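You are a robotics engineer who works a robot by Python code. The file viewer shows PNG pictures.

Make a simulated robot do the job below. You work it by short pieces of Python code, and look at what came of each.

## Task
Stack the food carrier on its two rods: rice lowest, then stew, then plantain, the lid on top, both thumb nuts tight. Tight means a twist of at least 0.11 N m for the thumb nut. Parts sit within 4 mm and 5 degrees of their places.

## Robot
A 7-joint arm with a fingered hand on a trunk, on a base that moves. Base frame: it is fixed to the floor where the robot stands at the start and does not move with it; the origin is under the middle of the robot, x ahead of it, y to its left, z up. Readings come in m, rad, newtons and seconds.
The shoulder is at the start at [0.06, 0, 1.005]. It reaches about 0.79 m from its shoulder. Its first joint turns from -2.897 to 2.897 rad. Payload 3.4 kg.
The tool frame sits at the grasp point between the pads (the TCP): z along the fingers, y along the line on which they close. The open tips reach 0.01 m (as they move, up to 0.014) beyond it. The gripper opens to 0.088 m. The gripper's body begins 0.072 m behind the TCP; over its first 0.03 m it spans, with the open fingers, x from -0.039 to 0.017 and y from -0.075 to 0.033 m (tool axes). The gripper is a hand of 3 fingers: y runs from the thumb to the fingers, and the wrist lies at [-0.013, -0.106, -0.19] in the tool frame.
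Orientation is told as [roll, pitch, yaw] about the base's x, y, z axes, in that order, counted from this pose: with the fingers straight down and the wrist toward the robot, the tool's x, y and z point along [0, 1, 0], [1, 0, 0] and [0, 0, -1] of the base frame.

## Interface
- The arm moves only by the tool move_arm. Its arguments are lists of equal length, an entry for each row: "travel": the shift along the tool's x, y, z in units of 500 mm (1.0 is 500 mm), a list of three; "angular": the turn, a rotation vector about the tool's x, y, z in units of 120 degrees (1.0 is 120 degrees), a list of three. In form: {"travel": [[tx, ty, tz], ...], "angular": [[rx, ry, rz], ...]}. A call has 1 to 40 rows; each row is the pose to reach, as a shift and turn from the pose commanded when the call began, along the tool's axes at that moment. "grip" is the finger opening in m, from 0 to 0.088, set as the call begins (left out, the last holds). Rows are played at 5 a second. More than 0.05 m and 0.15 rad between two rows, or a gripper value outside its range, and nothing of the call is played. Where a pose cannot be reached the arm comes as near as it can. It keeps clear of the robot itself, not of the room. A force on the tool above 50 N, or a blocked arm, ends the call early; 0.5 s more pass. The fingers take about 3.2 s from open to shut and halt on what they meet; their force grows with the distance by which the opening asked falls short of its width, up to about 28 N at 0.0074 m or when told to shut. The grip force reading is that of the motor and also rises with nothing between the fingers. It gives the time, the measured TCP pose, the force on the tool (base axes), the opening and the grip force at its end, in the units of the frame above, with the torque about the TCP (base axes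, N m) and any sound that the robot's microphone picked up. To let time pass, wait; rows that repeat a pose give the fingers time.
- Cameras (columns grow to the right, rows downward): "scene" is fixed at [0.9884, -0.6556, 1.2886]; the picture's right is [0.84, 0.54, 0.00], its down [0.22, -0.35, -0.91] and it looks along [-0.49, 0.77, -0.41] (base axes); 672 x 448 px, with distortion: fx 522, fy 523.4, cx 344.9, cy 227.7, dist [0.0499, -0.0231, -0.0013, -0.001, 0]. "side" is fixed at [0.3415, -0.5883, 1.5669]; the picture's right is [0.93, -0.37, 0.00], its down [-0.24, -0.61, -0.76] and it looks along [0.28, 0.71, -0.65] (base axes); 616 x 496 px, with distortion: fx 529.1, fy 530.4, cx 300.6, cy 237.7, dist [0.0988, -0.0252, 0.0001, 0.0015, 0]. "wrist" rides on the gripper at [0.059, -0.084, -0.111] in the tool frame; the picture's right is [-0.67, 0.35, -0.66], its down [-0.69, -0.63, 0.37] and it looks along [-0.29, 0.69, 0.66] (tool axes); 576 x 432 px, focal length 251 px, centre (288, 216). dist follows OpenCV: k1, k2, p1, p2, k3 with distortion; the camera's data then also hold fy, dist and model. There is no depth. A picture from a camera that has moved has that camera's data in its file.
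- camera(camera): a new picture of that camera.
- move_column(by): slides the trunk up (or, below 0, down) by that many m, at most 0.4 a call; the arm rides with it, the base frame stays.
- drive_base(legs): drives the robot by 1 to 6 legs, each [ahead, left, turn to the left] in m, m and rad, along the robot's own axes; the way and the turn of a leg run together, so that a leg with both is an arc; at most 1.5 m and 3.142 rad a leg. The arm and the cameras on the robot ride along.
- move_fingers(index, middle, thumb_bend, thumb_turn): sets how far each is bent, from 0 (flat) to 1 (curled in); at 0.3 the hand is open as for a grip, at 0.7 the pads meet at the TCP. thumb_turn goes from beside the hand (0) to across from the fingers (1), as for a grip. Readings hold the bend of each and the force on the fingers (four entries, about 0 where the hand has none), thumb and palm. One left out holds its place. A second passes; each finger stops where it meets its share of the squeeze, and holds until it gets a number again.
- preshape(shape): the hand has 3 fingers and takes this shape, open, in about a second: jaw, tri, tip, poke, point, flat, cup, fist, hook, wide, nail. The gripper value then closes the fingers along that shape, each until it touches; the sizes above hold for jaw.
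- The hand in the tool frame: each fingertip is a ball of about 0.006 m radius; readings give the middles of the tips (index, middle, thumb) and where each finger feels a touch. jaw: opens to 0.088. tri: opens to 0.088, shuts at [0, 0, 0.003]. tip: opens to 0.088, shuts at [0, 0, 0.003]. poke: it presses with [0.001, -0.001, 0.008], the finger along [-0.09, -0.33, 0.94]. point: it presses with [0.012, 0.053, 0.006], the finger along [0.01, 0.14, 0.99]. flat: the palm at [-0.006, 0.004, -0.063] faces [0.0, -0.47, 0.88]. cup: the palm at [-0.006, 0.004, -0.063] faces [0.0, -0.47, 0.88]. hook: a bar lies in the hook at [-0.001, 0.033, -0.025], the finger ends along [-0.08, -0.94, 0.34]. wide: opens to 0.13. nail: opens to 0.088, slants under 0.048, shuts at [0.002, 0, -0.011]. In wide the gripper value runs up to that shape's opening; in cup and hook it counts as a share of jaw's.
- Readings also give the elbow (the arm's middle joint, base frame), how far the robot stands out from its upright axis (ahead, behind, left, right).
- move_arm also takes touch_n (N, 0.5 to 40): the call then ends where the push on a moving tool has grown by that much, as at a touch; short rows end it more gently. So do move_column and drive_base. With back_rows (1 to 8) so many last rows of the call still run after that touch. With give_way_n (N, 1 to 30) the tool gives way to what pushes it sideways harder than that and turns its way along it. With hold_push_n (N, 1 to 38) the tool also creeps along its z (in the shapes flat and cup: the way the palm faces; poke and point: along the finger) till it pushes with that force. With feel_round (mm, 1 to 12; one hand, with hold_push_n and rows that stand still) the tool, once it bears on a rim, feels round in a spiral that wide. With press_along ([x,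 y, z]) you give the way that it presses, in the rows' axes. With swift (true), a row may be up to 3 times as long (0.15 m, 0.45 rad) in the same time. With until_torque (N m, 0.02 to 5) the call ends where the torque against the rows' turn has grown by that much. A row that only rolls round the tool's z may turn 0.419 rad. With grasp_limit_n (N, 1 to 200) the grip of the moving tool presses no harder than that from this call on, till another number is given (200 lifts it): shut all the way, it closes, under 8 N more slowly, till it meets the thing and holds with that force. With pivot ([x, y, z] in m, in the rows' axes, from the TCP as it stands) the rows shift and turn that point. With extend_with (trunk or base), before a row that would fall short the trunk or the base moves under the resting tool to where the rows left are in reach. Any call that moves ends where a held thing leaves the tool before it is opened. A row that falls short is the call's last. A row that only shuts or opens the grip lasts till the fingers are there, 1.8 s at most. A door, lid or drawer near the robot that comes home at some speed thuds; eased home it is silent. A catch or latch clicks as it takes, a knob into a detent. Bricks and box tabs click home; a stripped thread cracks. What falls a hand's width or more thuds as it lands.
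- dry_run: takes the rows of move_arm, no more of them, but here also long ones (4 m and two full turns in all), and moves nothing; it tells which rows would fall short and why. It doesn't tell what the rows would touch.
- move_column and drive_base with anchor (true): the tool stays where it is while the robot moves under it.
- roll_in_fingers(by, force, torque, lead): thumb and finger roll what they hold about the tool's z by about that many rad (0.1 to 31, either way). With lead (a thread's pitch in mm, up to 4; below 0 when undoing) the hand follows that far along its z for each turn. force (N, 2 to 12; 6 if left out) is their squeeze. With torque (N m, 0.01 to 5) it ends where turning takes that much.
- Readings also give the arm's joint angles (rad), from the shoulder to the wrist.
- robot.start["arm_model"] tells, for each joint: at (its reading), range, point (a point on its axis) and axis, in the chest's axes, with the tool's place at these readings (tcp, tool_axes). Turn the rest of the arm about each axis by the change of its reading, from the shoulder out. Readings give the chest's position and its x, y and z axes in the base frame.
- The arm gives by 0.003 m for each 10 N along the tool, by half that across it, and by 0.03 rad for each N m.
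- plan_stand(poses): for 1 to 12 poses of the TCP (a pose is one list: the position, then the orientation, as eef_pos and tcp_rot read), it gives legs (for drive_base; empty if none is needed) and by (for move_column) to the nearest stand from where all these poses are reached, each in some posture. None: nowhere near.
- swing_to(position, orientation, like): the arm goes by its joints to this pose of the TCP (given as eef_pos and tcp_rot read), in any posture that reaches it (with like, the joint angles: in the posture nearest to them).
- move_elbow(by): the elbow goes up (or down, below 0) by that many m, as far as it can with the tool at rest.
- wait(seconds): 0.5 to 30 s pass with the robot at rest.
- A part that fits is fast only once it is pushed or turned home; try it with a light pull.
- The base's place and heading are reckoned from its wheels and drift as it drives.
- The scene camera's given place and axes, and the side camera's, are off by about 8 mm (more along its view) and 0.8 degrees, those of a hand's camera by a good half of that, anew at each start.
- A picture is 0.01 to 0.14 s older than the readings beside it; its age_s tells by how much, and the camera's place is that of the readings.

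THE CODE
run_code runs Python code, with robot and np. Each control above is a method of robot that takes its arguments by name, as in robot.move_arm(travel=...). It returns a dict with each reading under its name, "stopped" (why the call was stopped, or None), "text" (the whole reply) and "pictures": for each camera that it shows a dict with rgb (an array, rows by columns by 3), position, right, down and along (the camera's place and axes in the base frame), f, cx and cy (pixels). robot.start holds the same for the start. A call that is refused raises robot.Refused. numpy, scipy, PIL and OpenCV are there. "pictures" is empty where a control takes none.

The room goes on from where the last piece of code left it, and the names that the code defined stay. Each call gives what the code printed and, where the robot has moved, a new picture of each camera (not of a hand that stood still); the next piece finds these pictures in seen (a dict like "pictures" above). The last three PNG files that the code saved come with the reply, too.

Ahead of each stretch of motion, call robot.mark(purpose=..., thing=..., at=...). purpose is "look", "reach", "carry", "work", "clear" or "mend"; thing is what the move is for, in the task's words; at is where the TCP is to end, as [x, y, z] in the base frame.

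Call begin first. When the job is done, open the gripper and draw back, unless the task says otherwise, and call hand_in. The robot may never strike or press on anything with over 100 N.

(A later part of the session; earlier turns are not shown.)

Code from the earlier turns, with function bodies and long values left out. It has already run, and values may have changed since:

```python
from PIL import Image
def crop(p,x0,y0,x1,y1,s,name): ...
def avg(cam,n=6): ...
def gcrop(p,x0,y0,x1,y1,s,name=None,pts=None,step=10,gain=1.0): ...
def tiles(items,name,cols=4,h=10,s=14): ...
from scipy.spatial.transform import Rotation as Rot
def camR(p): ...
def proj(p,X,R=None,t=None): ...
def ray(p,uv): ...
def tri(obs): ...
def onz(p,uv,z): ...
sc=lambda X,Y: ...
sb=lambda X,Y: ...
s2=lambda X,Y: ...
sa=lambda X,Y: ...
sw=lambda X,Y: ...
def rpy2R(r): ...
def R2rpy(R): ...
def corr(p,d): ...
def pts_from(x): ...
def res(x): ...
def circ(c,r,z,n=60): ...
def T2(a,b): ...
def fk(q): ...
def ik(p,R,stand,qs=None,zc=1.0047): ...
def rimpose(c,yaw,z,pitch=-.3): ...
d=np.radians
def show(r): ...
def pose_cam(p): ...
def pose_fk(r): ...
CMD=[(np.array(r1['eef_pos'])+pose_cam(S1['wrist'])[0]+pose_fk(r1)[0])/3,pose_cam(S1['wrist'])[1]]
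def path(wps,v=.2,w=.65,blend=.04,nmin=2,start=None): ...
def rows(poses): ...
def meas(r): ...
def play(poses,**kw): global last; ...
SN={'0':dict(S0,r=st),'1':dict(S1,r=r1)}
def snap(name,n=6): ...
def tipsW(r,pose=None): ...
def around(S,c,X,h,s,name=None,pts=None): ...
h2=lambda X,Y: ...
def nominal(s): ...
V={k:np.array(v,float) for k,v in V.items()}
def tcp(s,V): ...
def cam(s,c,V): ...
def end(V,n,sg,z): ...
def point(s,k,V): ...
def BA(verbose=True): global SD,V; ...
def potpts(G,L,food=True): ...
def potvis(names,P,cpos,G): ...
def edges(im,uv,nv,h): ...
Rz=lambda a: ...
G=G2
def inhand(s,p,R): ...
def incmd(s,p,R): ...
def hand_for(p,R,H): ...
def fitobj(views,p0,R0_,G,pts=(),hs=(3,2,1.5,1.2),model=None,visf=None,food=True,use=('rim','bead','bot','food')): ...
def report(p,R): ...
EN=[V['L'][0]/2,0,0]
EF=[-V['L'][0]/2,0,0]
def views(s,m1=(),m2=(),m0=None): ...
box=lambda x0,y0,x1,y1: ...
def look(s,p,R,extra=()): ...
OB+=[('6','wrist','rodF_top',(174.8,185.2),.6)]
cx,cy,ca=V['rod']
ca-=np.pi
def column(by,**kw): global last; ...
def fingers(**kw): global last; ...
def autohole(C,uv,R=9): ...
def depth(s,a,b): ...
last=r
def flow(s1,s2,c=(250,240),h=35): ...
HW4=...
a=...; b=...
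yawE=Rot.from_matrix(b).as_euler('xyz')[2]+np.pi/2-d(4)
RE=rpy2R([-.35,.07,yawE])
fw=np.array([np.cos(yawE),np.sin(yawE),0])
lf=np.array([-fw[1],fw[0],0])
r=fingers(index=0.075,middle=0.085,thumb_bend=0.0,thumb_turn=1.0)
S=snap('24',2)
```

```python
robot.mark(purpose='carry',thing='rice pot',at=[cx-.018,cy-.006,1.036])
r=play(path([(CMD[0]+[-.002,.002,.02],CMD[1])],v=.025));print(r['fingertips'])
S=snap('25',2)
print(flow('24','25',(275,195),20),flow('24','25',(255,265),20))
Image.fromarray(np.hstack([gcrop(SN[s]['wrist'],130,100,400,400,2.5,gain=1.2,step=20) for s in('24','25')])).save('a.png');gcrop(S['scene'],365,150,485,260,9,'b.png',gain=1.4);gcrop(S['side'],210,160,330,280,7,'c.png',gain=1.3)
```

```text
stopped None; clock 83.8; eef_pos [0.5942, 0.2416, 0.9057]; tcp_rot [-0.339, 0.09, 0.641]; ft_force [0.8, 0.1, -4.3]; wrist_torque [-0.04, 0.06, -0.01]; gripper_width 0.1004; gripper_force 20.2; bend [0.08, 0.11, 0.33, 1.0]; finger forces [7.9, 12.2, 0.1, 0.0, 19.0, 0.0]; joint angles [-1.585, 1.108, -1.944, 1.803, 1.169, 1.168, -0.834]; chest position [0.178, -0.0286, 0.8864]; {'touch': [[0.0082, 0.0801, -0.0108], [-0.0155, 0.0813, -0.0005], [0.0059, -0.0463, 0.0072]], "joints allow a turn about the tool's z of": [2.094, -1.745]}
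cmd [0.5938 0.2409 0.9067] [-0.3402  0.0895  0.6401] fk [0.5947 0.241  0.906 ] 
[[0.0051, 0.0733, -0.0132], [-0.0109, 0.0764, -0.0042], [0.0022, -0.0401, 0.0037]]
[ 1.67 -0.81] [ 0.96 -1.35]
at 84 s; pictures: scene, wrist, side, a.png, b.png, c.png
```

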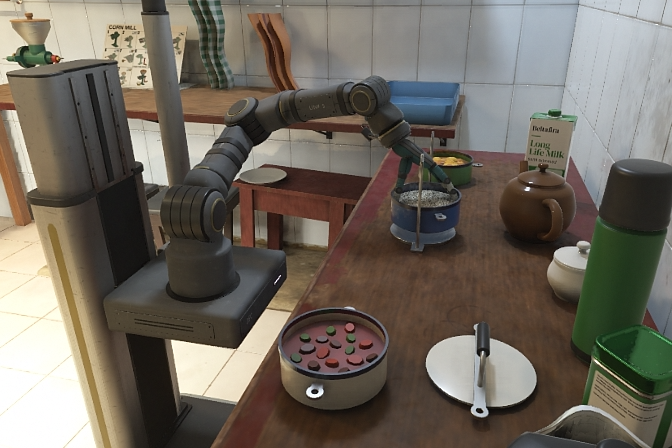

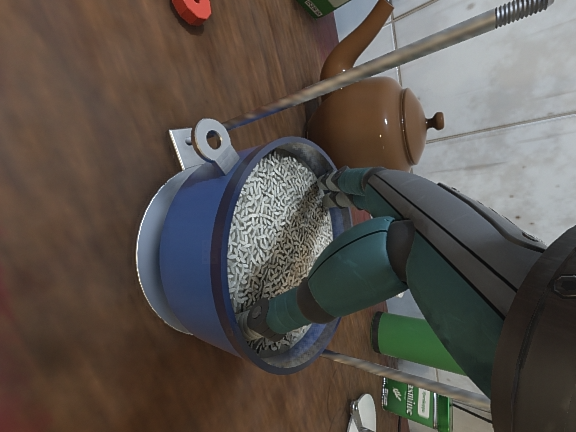

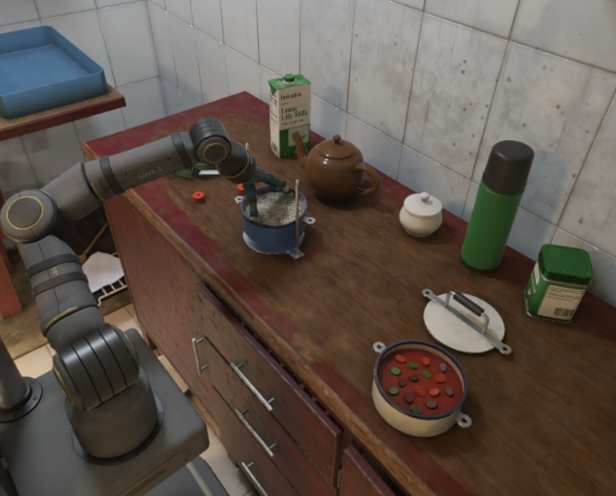

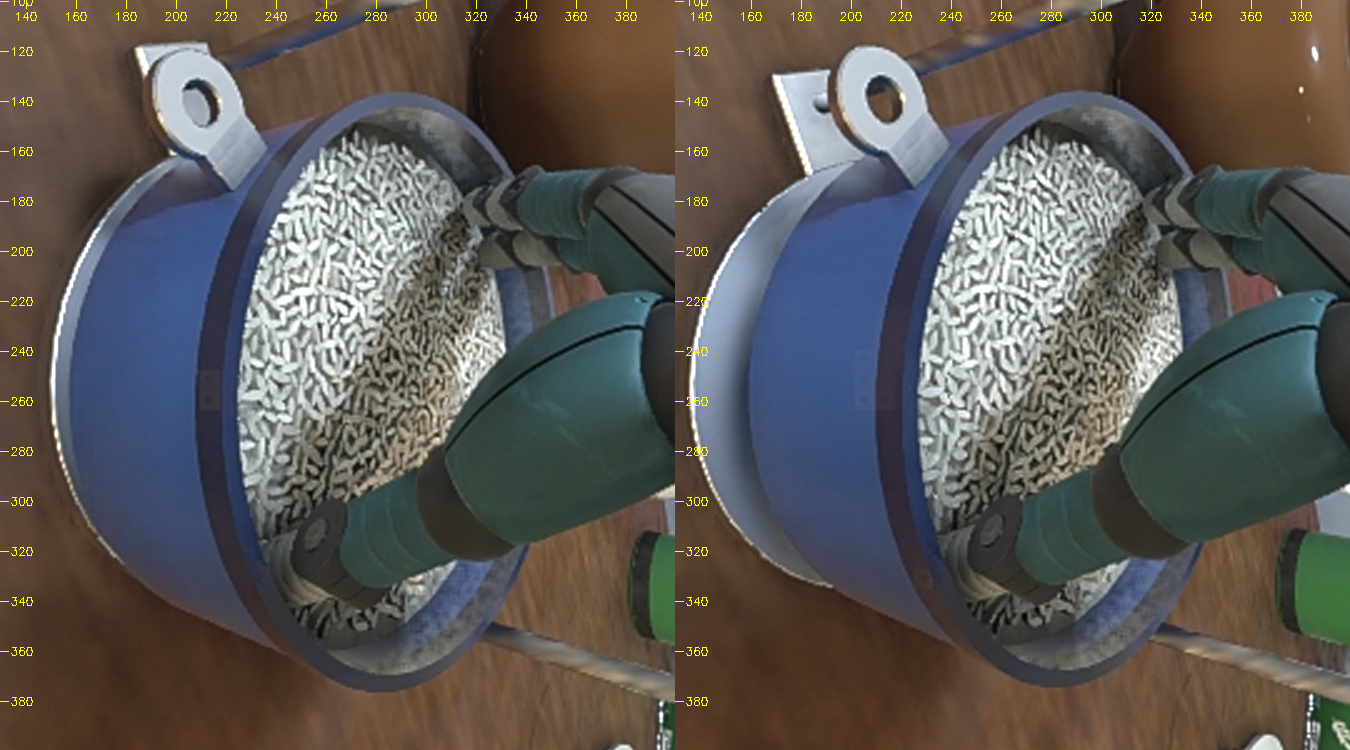

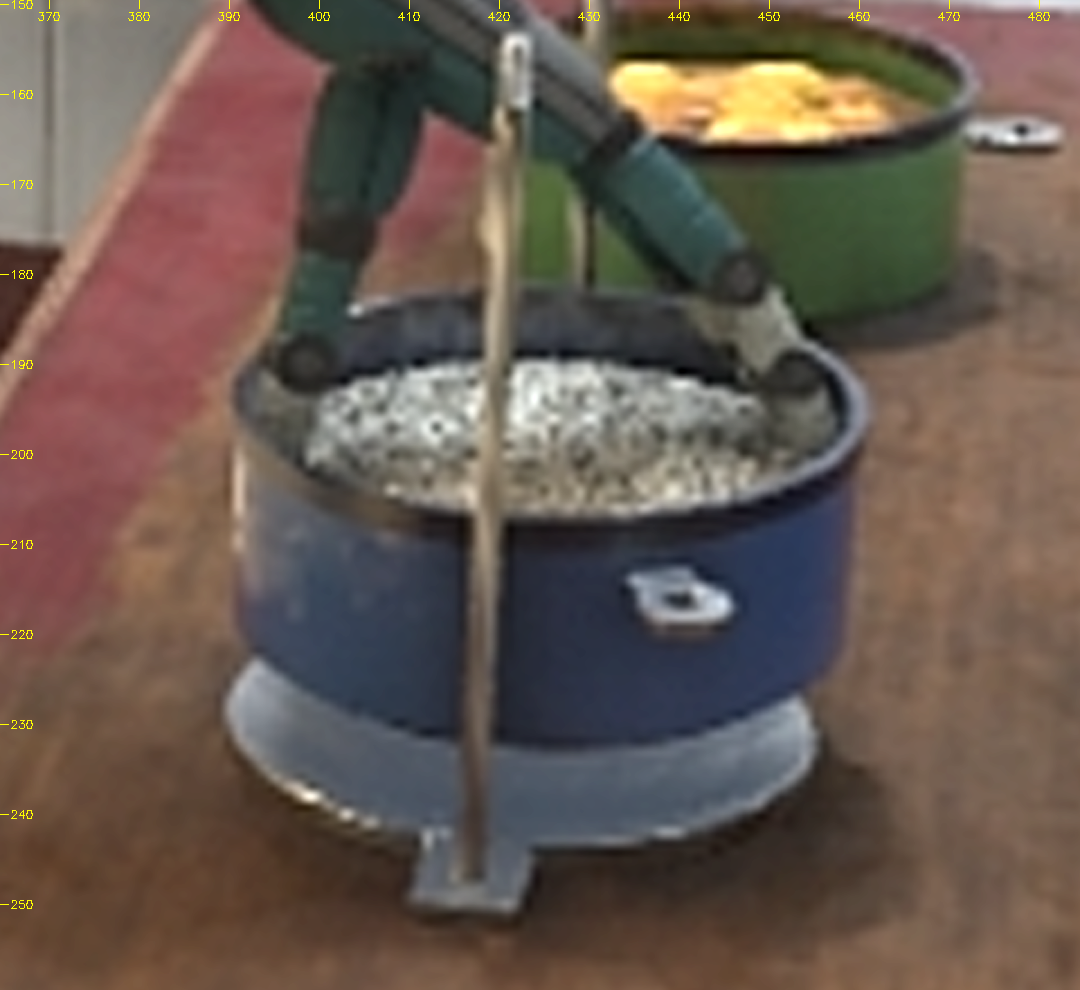

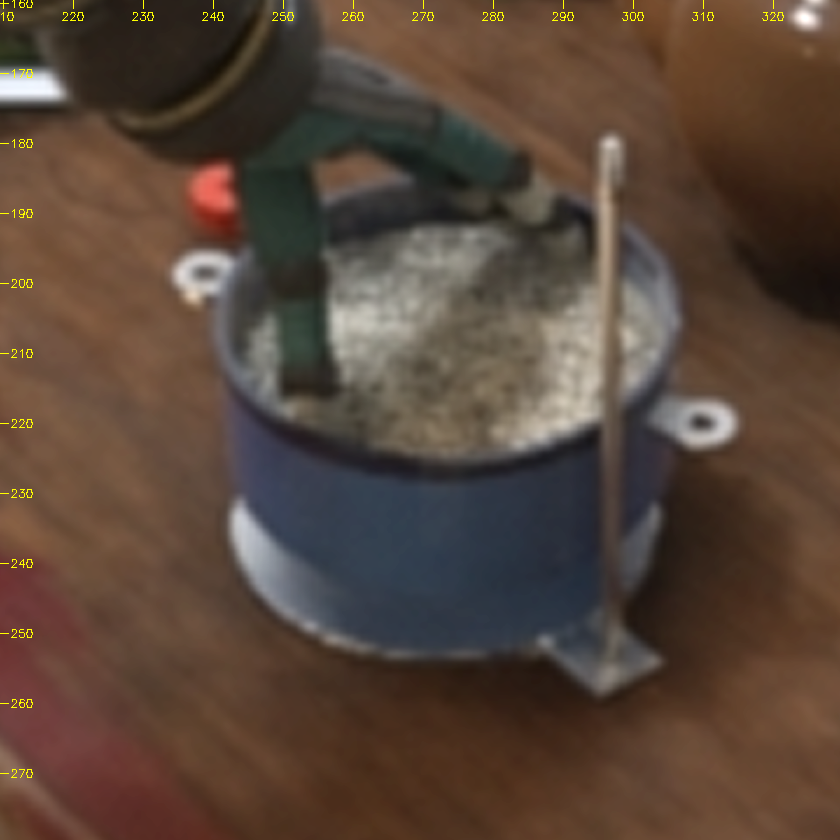

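```python
HW5=np.array([(372,163),(340,163),(312,174),(312,192),(320,212),(350,214),(304,278),(290,286),(250,297),(230,314),(238,338),(280,346),(345,322),(405,295),(470,400),(490,432),(576,432),(576,220)],np.int32)
a,b,ov=fitobj(views('25',[box(390,150,404,199),box(440,150,459,199),box(415,150,424,250)],[box(244,170,259,219),box(268,170,296,198),box(293,170,301,260)],[HW5]),[cx+.003,cy+.002,.903],Rz(ca+d(27)),G,hs=(6,4,3,2,1.5,1.2),pts=[(0,EF,(213.3,139.3),2),(1,EN,(440.3,216.0),3),(2,EN,(310,219.8),3),(2,EF,(238.8,198.5),3)])
depth('25',a,b)
its=[]
for s in('0','25'):
  for c,k in(('scene','rodN_top'),('scene','rodF_top'),('scene','rodN_bot'),('side','rodN_top'),('side','rodN_bot')):
    uv=proj(cam(s,c,V),point(s,k,V));its.append((SN[s][c],*uv));print(s,c,k,uv.round(2))
for s,k in(('25','rodF_top'),('25','rodF_bot'),('15','nutB'),('10','nutB'),('21','nutB')):
    uv=proj(cam(s,'wrist',V),point(s,k,V));its.append((SN[s]['wrist'],*uv));print(s,k,uv.round(1))
tiles(its,'a.png',cols=5,h=10,s=13)
```

```text
n [119, 120, 86] med 0.25 p [0.6102 0.2479 0.9041] rpy deg [  0.68   0.75 -45.8 ] pt res [[0.32, 0.12], [0.28, 0.26], [-0.14, -0.09], [-0.19, -0.25]]
in hand [-0.0039  0.0176  0.0017] [  8.5151  19.3341 -81.9995] tip depth [np.float64(7.3), np.float64(10.5), np.float64(10.6)] touch depth [np.float64(11.3), np.float64(12.8), np.float64(14.5)]
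0 scene rodN_top [421.96 154.29]
0 scene rodF_top [432.35 131.19]
0 scene rodN_bot [416.69 247.01]
0 side rodN_top [297.09 180.08]
0 side rodN_bot [296.94 253.38]
25 scene rodN_top [421.96 154.29]
25 scene rodF_top [432.35 131.19]
25 scene rodN_bot [416.69 247.01]
25 side rodN_top [297.09 180.08]
25 side rodN_bot [296.94 253.38]
25 rodF_top [554.3  -4. ]
25 rodF_bot [188.8 141.2]
15 nutB [101.4  65. ]
10 nutB [103.   73.6]
21 nutB [138.4  53.2]
at 84 s; pictures: a.png
```

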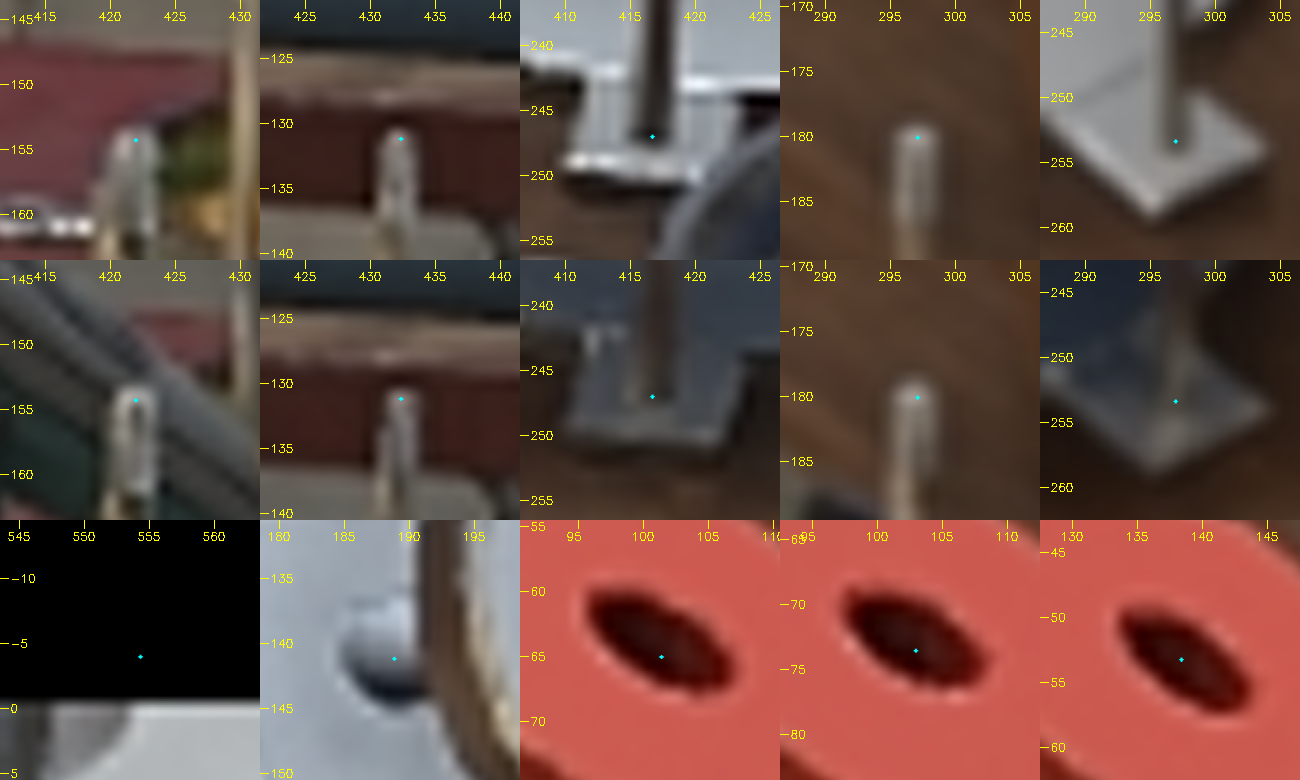

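```python
OB+=[('15','wrist','nutB',(101.3,63.9),.5),('10','wrist','nutB',(103.0,72.5),.5),('21','wrist','nutB',(138.8,53.2),.5),('25','wrist','rodF_bot',(189.0,140.6),.7),('8','wrist','rodF_top',(324.3,7.9),.8),('7','wrist','rodF_top',(186.6,175.8),.7)]
H=incmd('25',a,b)
BA(False);print(V['rod'],V['zt'],V['nutB'],V['zn'],V['wrist'],V['T25'])
cx,cy,ca=V['rod'];ca-=np.pi
pp=path([hand_for([cx,cy,.95],Rz(ca+d(25)),H),hand_for([cx,cy,1.037],Rz(ca+d(17)),H),hand_for([cx,cy,1.036],Rz(ca+d(4)),H),hand_for([cx,cy,1.030],Rz(ca),H)],v=.07,w=.3,blend=.01)
t=robot.dry_run(**rows(pp+[hand_for([cx,cy,z],Rz(ca),H) for z in(1.0,.97,.94,.91,.882)]))['text'];print(t)
if t.startswith('every row'):
    r=play(pp);S=snap('26',4);print(r['fingertips'])
    print(flow('25','26',(275,195),20),flow('25','26',(255,265),20))
    look('26',np.array([cx,cy,1.030]),Rz(ca))
    gcrop(S['wrist'],130,100,400,400,3.5,'b.png',gain=1.2,pts=ov[0])
```

```text
chi2 58.16173288643393 244
[0.6082 0.2484 1.871 ] [1.0206] [0.5928 0.4311] [0.8467] [ 0.0003 -0.0021  0.0002 -0.0073 -0.0038 -0.0045] [ 0. -0.  0. -0. -0. -0.]
every row is in reach
fingertips at the last pose, as now bent (base frame): [[0.663, 0.272, 0.886], [0.667, 0.254, 0.883], [0.551, 0.245, 0.882]]
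stopped None; clock 87.6; eef_pos [0.5899, 0.2502, 1.031]; tcp_rot [-0.355, 0.094, 0.165]; ft_force [-0.2, 1.2, -4.9]; wrist_torque [0.0, 0.06, 0.01]; gripper_width 0.1004; gripper_force 19.1; bend [0.08, 0.11, 0.33, 1.0]; finger forces [8.2, 12.1, 0.1, 0.1, 19.1, 0.0]; joint angles [-1.262, 1.066, -2.089, 1.133, 0.948, 1.635, -0.208]; chest position [0.1786, -0.0281, 0.8868]; {'touch': [[0.0078, 0.08, -0.0122], [-0.015, 0.0811, -0.0011], [0.0061, -0.0464, 0.007]], "joints allow a turn about the tool's z of": [0.873, -1.396]}
cmd [0.5904 0.2497 1.0326] [-0.3548  0.0995  0.1675] fk [0.5916 0.2519 1.0302] 
[[0.0051, 0.0733, -0.0132], [-0.0109, 0.0764, -0.0042], [0.0022, -0.0401, 0.0037]]
[0.01 0.05] [-0.06 -0.13]
eyelet 0 [216.4 141.2]
eyelet 1 [422.3 149. ]
eyelet 2 [297.1 175.8]
rodF_top 0 [203.7 145.2]
rodN_top 1 [422.  154.3]
rodN_top 2 [297.1 180.1]
at 88 s; pictures: scene, wrist, side, a.png, b.png
```

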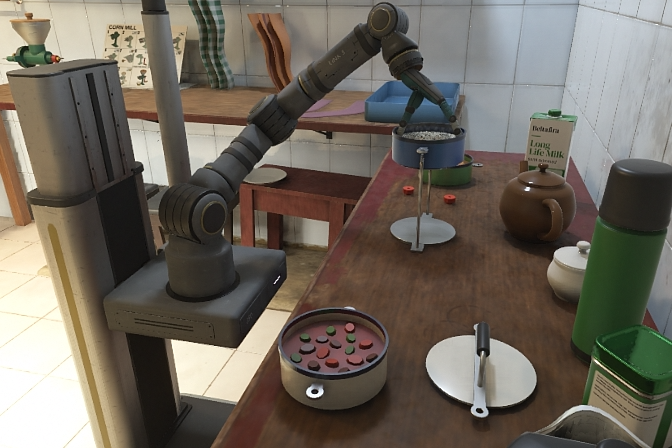

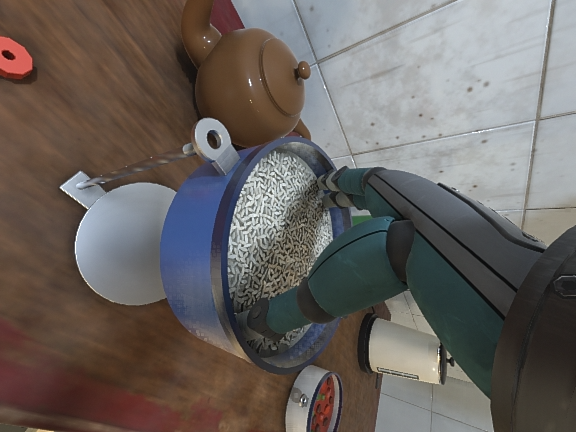

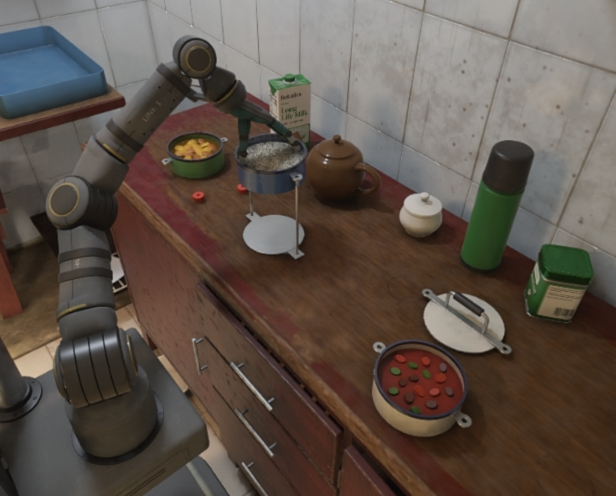

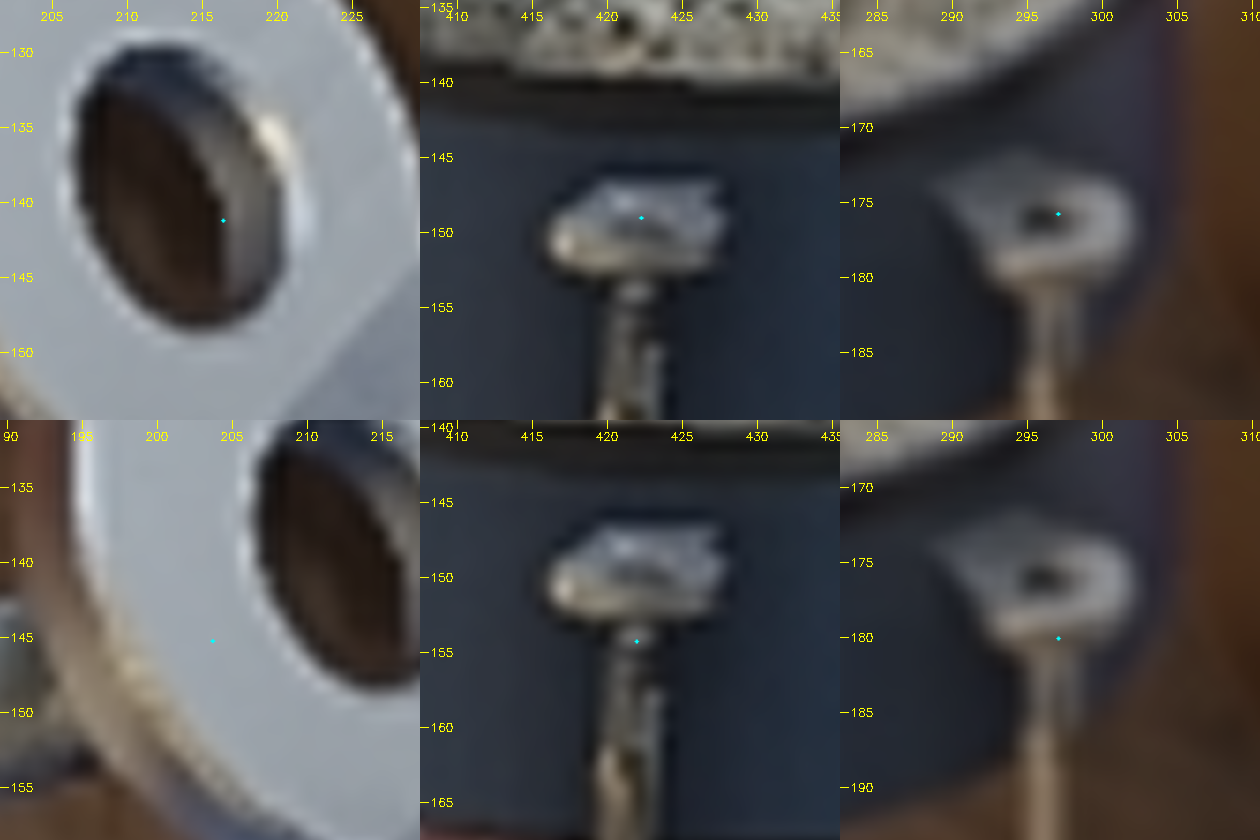

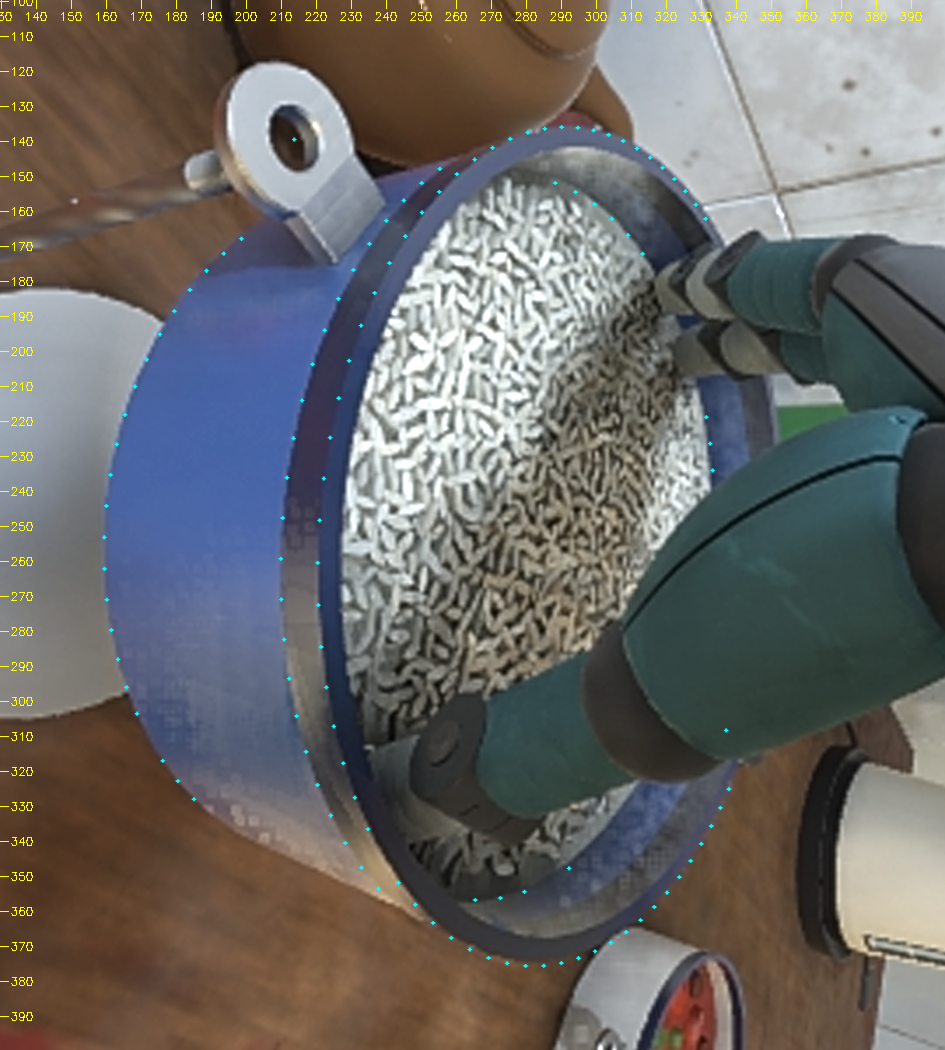

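```python
a,b,ov=fitobj(views('26',[box(394,90,410,136),box(440,90,462,138),box(417,150,426,250)],[box(234,110,252,162),box(268,110,303,150),box(293,180,301,260)],[HW5]),[cx,cy+.001,1.029],Rz(ca),G,hs=(4,3,2,1.5,1.2),pts=[(0,EF,(213.4,138.9),3),(1,EN,(421.9,149.6),3),(2,EN,(296.4,176.0),3)])
depth('26',a,b);report(a,b)
def rodline(n,z0=.85,z1=1.02,k=12): return np.array([end(V,'rod',-1 if n=='N' else 1,z) for z in np.linspace(z0,z1,k)])
gcrop(SN['26']['wrist'],50,110,240,210,6,'a.png',gain=1.2,pts=proj(cam('26','wrist',V),rodline('F',V['zb'][0],V['zt'][0],24)))
```

```text
n [114, 124, 110] med 0.26 p [0.608  0.2496 1.0288] rpy deg [  0.29  -0.12 -73.11] pt res [[0.14, -0.01], [0.23, -0.21], [0.11, -0.0]]
in hand [-0.0038  0.0179  0.0018] [  8.3983  19.3272 -82.1289] tip depth [np.float64(7.0), np.float64(10.2), np.float64(10.4)] touch depth [np.float64(9.5), np.float64(12.1), np.float64(14.2)]
N eyelet - rod tip mm [-0.67  1.06  8.4 ]
F eyelet - rod tip mm [0.19 1.32 8.04]
at 88 s; pictures: a.png
```

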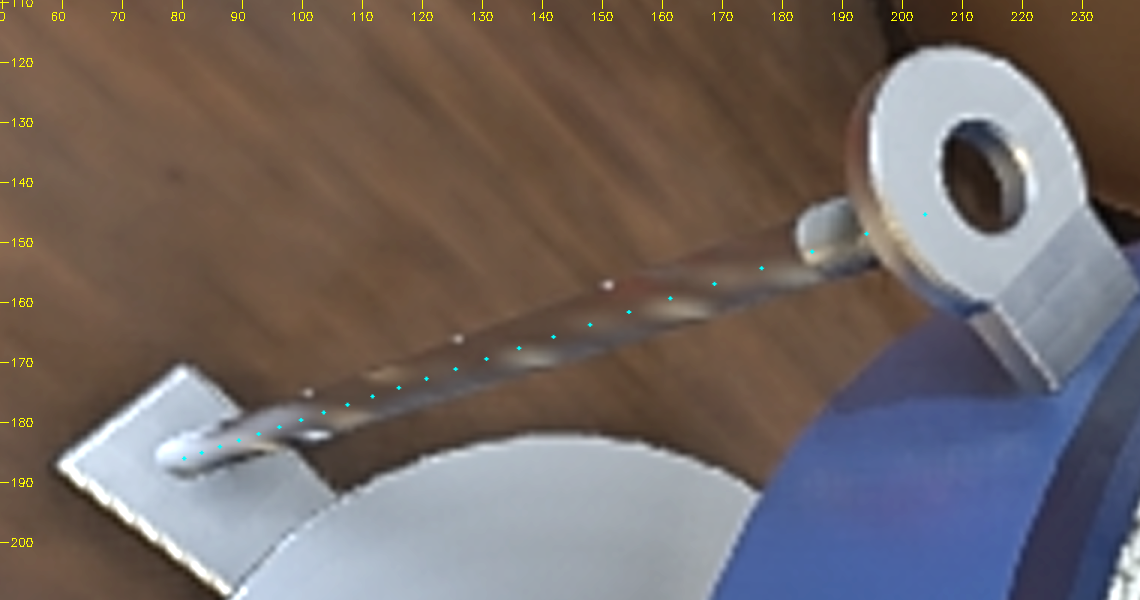

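```python
H=incmd('26',a,b)
robot.mark(purpose='carry',thing='rice pot',at=hand_for([cx,cy,.8828],Rz(ca),H)[0].tolist())
pp=path([hand_for([cx+.0002,cy,1.026],Rz(ca),H),hand_for([cx+.0002,cy,1.014],Rz(ca),H)],v=.012,blend=.001)
r=play(pp);S=snap('27',4);print(flow('26','27',(275,195),20),flow('26','27',(255,265),20))
look('27',np.array([cx,cy,1.014]),Rz(ca))
```

```text
stopped None; clock 89.6; eef_pos [0.5907, 0.2493, 1.0165]; tcp_rot [-0.355, 0.099, 0.173]; ft_force [-1.5, 1.5, -3.7]; wrist_torque [0.04, 0.08, 0.02]; gripper_width 0.1004; gripper_force 20.7; bend [0.08, 0.11, 0.33, 1.0]; finger forces [8.7, 12.2, 0.1, 0.1, 19.3, 0.0]; joint angles [-1.293, 1.089, -2.08, 1.206, 0.949, 1.597, -0.232]; chest position [0.1783, -0.0279, 0.8868]; {'touch': [[0.0082, 0.0797, -0.0116], [-0.0156, 0.0812, -0.0017], [0.0063, -0.0463, 0.0053]], "joints allow a turn about the tool's z of": [1.047, -1.396]}
cmd [0.5909 0.2484 1.0179] [-0.3533  0.1048  0.173 ] fk [0.5925 0.2498 1.0163] 
[ 0.22 -0.5 ] [-0.12 -0.57]
eyelet 0 [211.2 138.8]
eyelet 1 [421.8 157.9]
eyelet 2 [297. 183.]
rodF_top 0 [220.5 135.5]
rodN_top 1 [422.  154.3]
rodN_top 2 [297.1 180.1]
at 90 s; pictures: scene, wrist, side, a.png
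```

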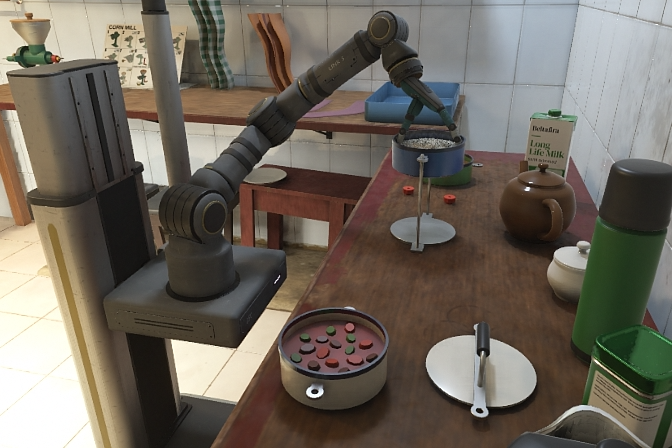

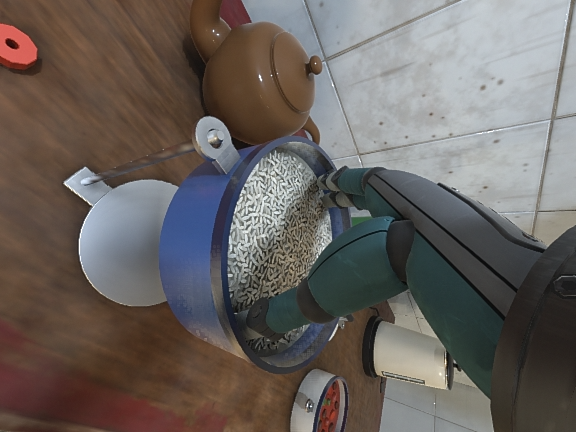

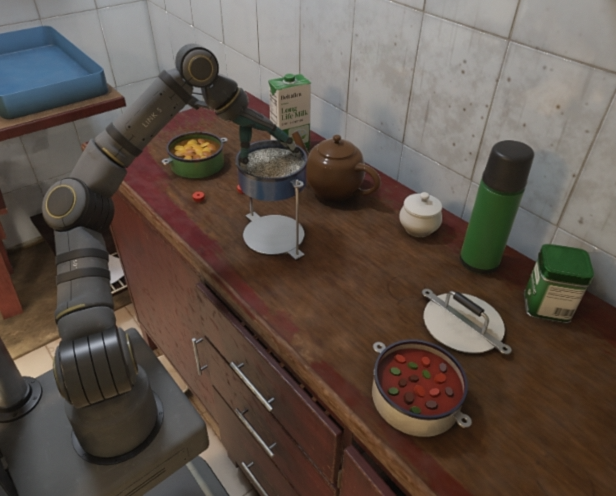

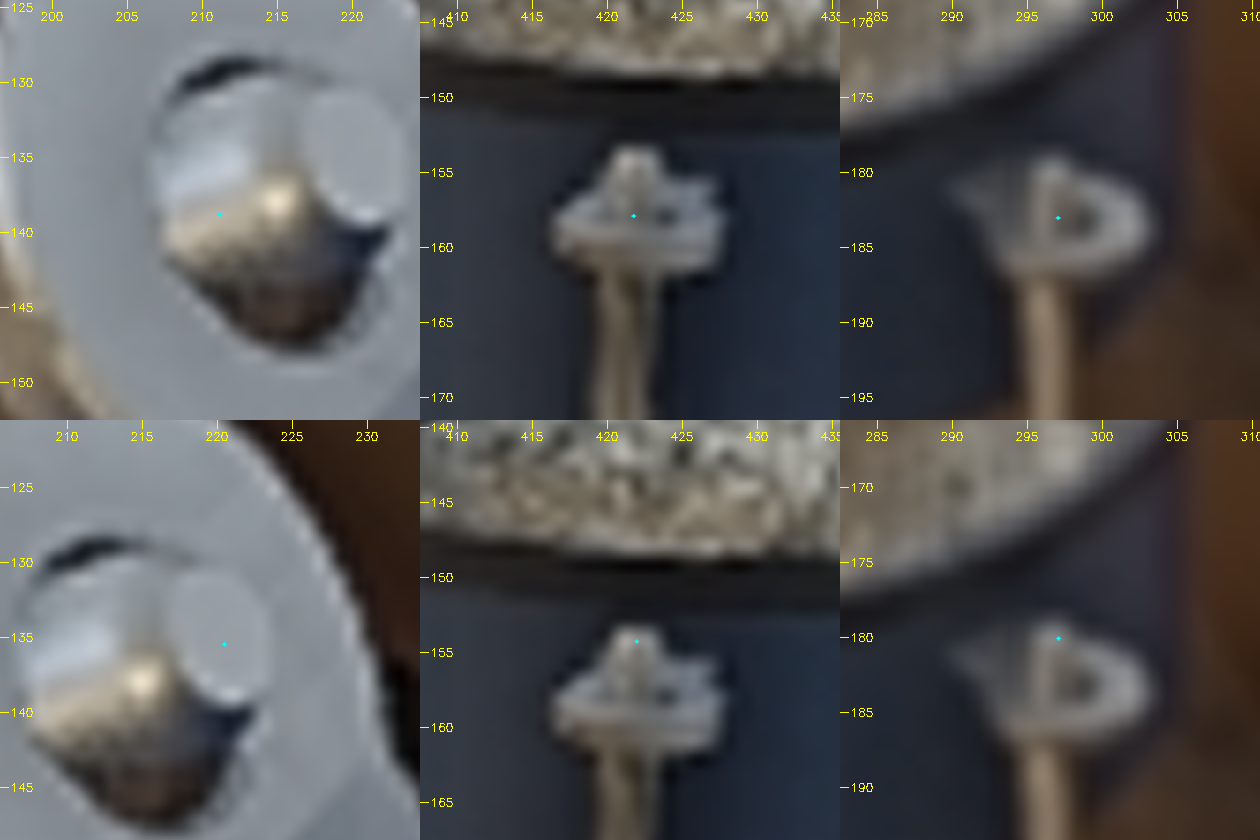

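```python
pp=path([hand_for([cx-.0005,cy,1.0],Rz(ca-.003),H),hand_for([cx-.0005,cy+.0008,.895],Rz(ca-.003),H)],v=.06,blend=.005)
pp=pp[:-1]+[hand_for([cx-.0005,cy+.0008,z],Rz(ca-.003),H) for z in(.892,.888,.8855,.8835,.8822,.8816)]
r=play(pp);S=snap('28',3);print(flow('27','28',(275,195),20),flow('27','28',(255,265),20))
gcrop(S['wrist'],130,80,400,400,3.5,'a.png',gain=1.2,pts=ov[0]);gcrop(S['scene'],365,150,485,260,9,'b.png',gain=1.4)
```

```text
stopped stopped in row 6: the force on the tool passed its limit at 55 N (the readings are from after the stop); the commanded pose is now the measured one; clock 91.0; eef_pos [0.5924, 0.252, 1.0101]; tcp_rot [-0.362, 0.048, 0.165]; ft_force [0.3, 1.0, -0.3]; wrist_torque [0.03, 0.02, -0.02]; gripper_width 0.1192; gripper_force 0.0; bend [0.11, 0.05, 0.05, 0.93]; finger forces [0.1, 0.1, 0.0, 0.0, 0.0, 0.0]; joint angles [-1.347, 1.117, -2.082, 1.272, 0.932, 1.525, -0.211]; chest position [0.1782, -0.0285, 0.8864]; {"joints allow a turn about the tool's z of": [1.047, -1.571], 'stops so far': '1, the hardest at 55 N', 'stopped in row 6': 'the force on the tool passed its limit at 55 N (the readings are from after the stop); the commanded pose is now the measured one'}
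cmd [0.5924 0.252  1.0101] [-0.362  0.048  0.165] fk [0.5939 0.2529 1.0093] 
[-0.49 -1.11] [ 6.82 12.21]
at 91 s; hardest force stop 55 N; pictures: scene, wrist, side, a.png, b.png
```

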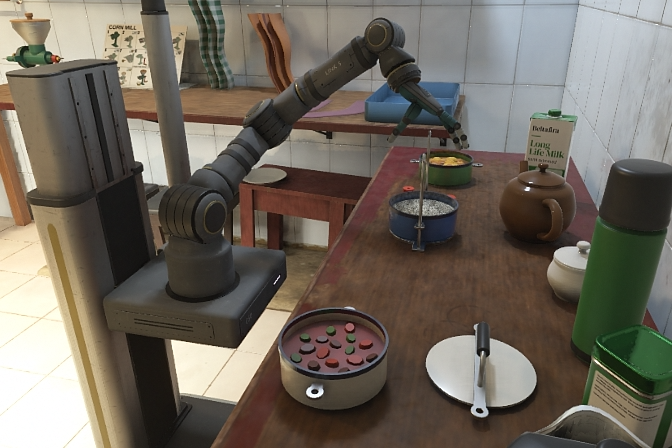

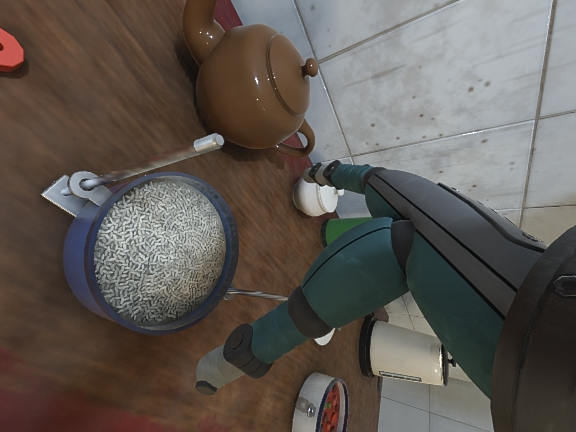

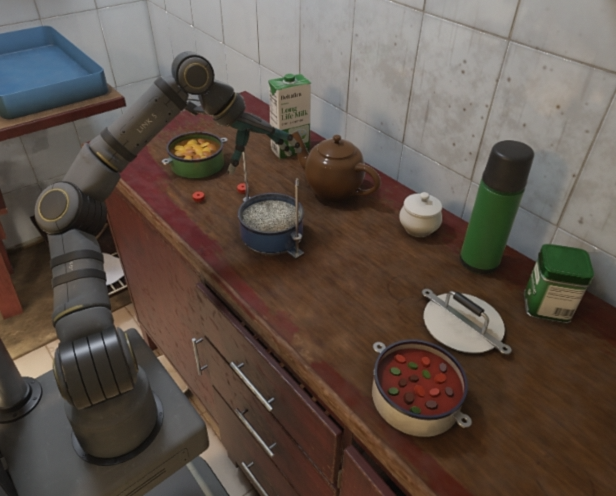

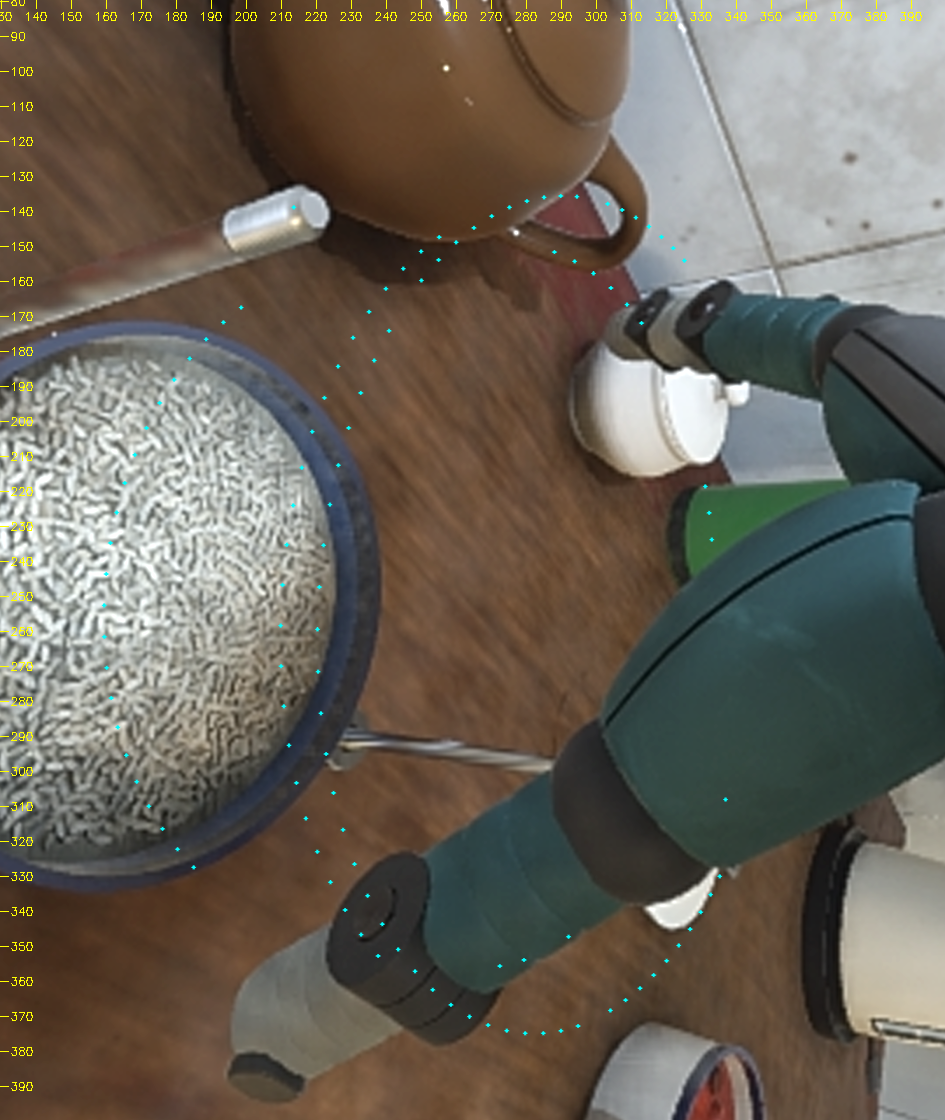

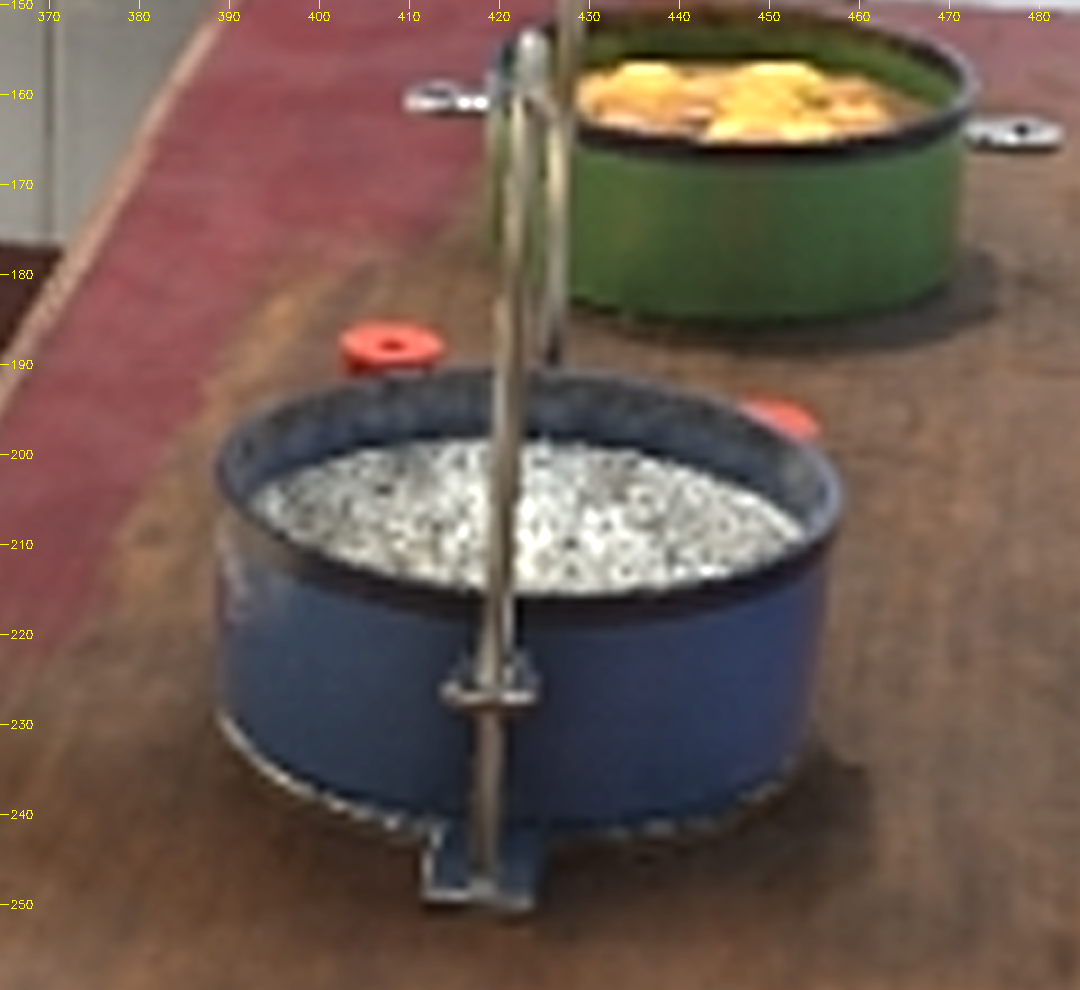

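```python
print(last['text'])
S=snap('28',6)
gcrop(S['side'],170,120,400,320,5,'a.png',gain=1.3)
Image.fromarray(np.vstack([gcrop(SN['25']['wrist'],446,0,566,60,9,gain=1.2),gcrop(SN['28']['wrist'],130,120,250,180,9,gain=1.2)])).save('b.png')
gcrop(S['wrist'],0,100,340,400,3.5,'c.png',gain=1.3,step=20)
```

```text
clock: 91.0
eef_pos: [0.5924, 0.252, 1.0101]
tcp_rot: [-0.362, 0.048, 0.165]
ft_force: [0.3, 1.0, -0.3]
wrist_torque: [0.03, 0.02, -0.02]
gripper_width: 0.1192
gripper_force: 0.0
shape: fingers
bend: [0.11, 0.05, 0.05, 0.93]
finger forces: [0.1, 0.1, 0.0, 0.0, 0.0, 0.0]
fingertips: [[0.0162, 0.0708, -0.0103], [-0.0009, 0.083, -0.0129], [0.0102, -0.0642, -0.0048]]
joint angles: [-1.347, 1.117, -2.082, 1.272, 0.932, 1.525, -0.211]
elbow: [0.2425, 0.2197, 1.0175]
joints allow a turn about the tool's z of: [1.047, -1.571]
trunk travel left (down, up): [-0.362, 0.228]
robot x, y, heading: [0.1783, -0.0309, 0.315]
stands out: [0.572, 0.271, 0.289, 0.276]
chest position: [0.1782, -0.0285, 0.8864]
chest axes: [[0.9508, 0.3099, 0.0005], [-0.3099, 0.9508, -0.001], [-0.0008, 0.0008, 1.0]]
stops so far: 1, the hardest at 55 N
stopped in row 6: the force on the tool passed its limit at 55 N (the readings are from after the stop); the commanded pose is now the measured one
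at 91 s; pictures: a.png, b.png, c.png
```

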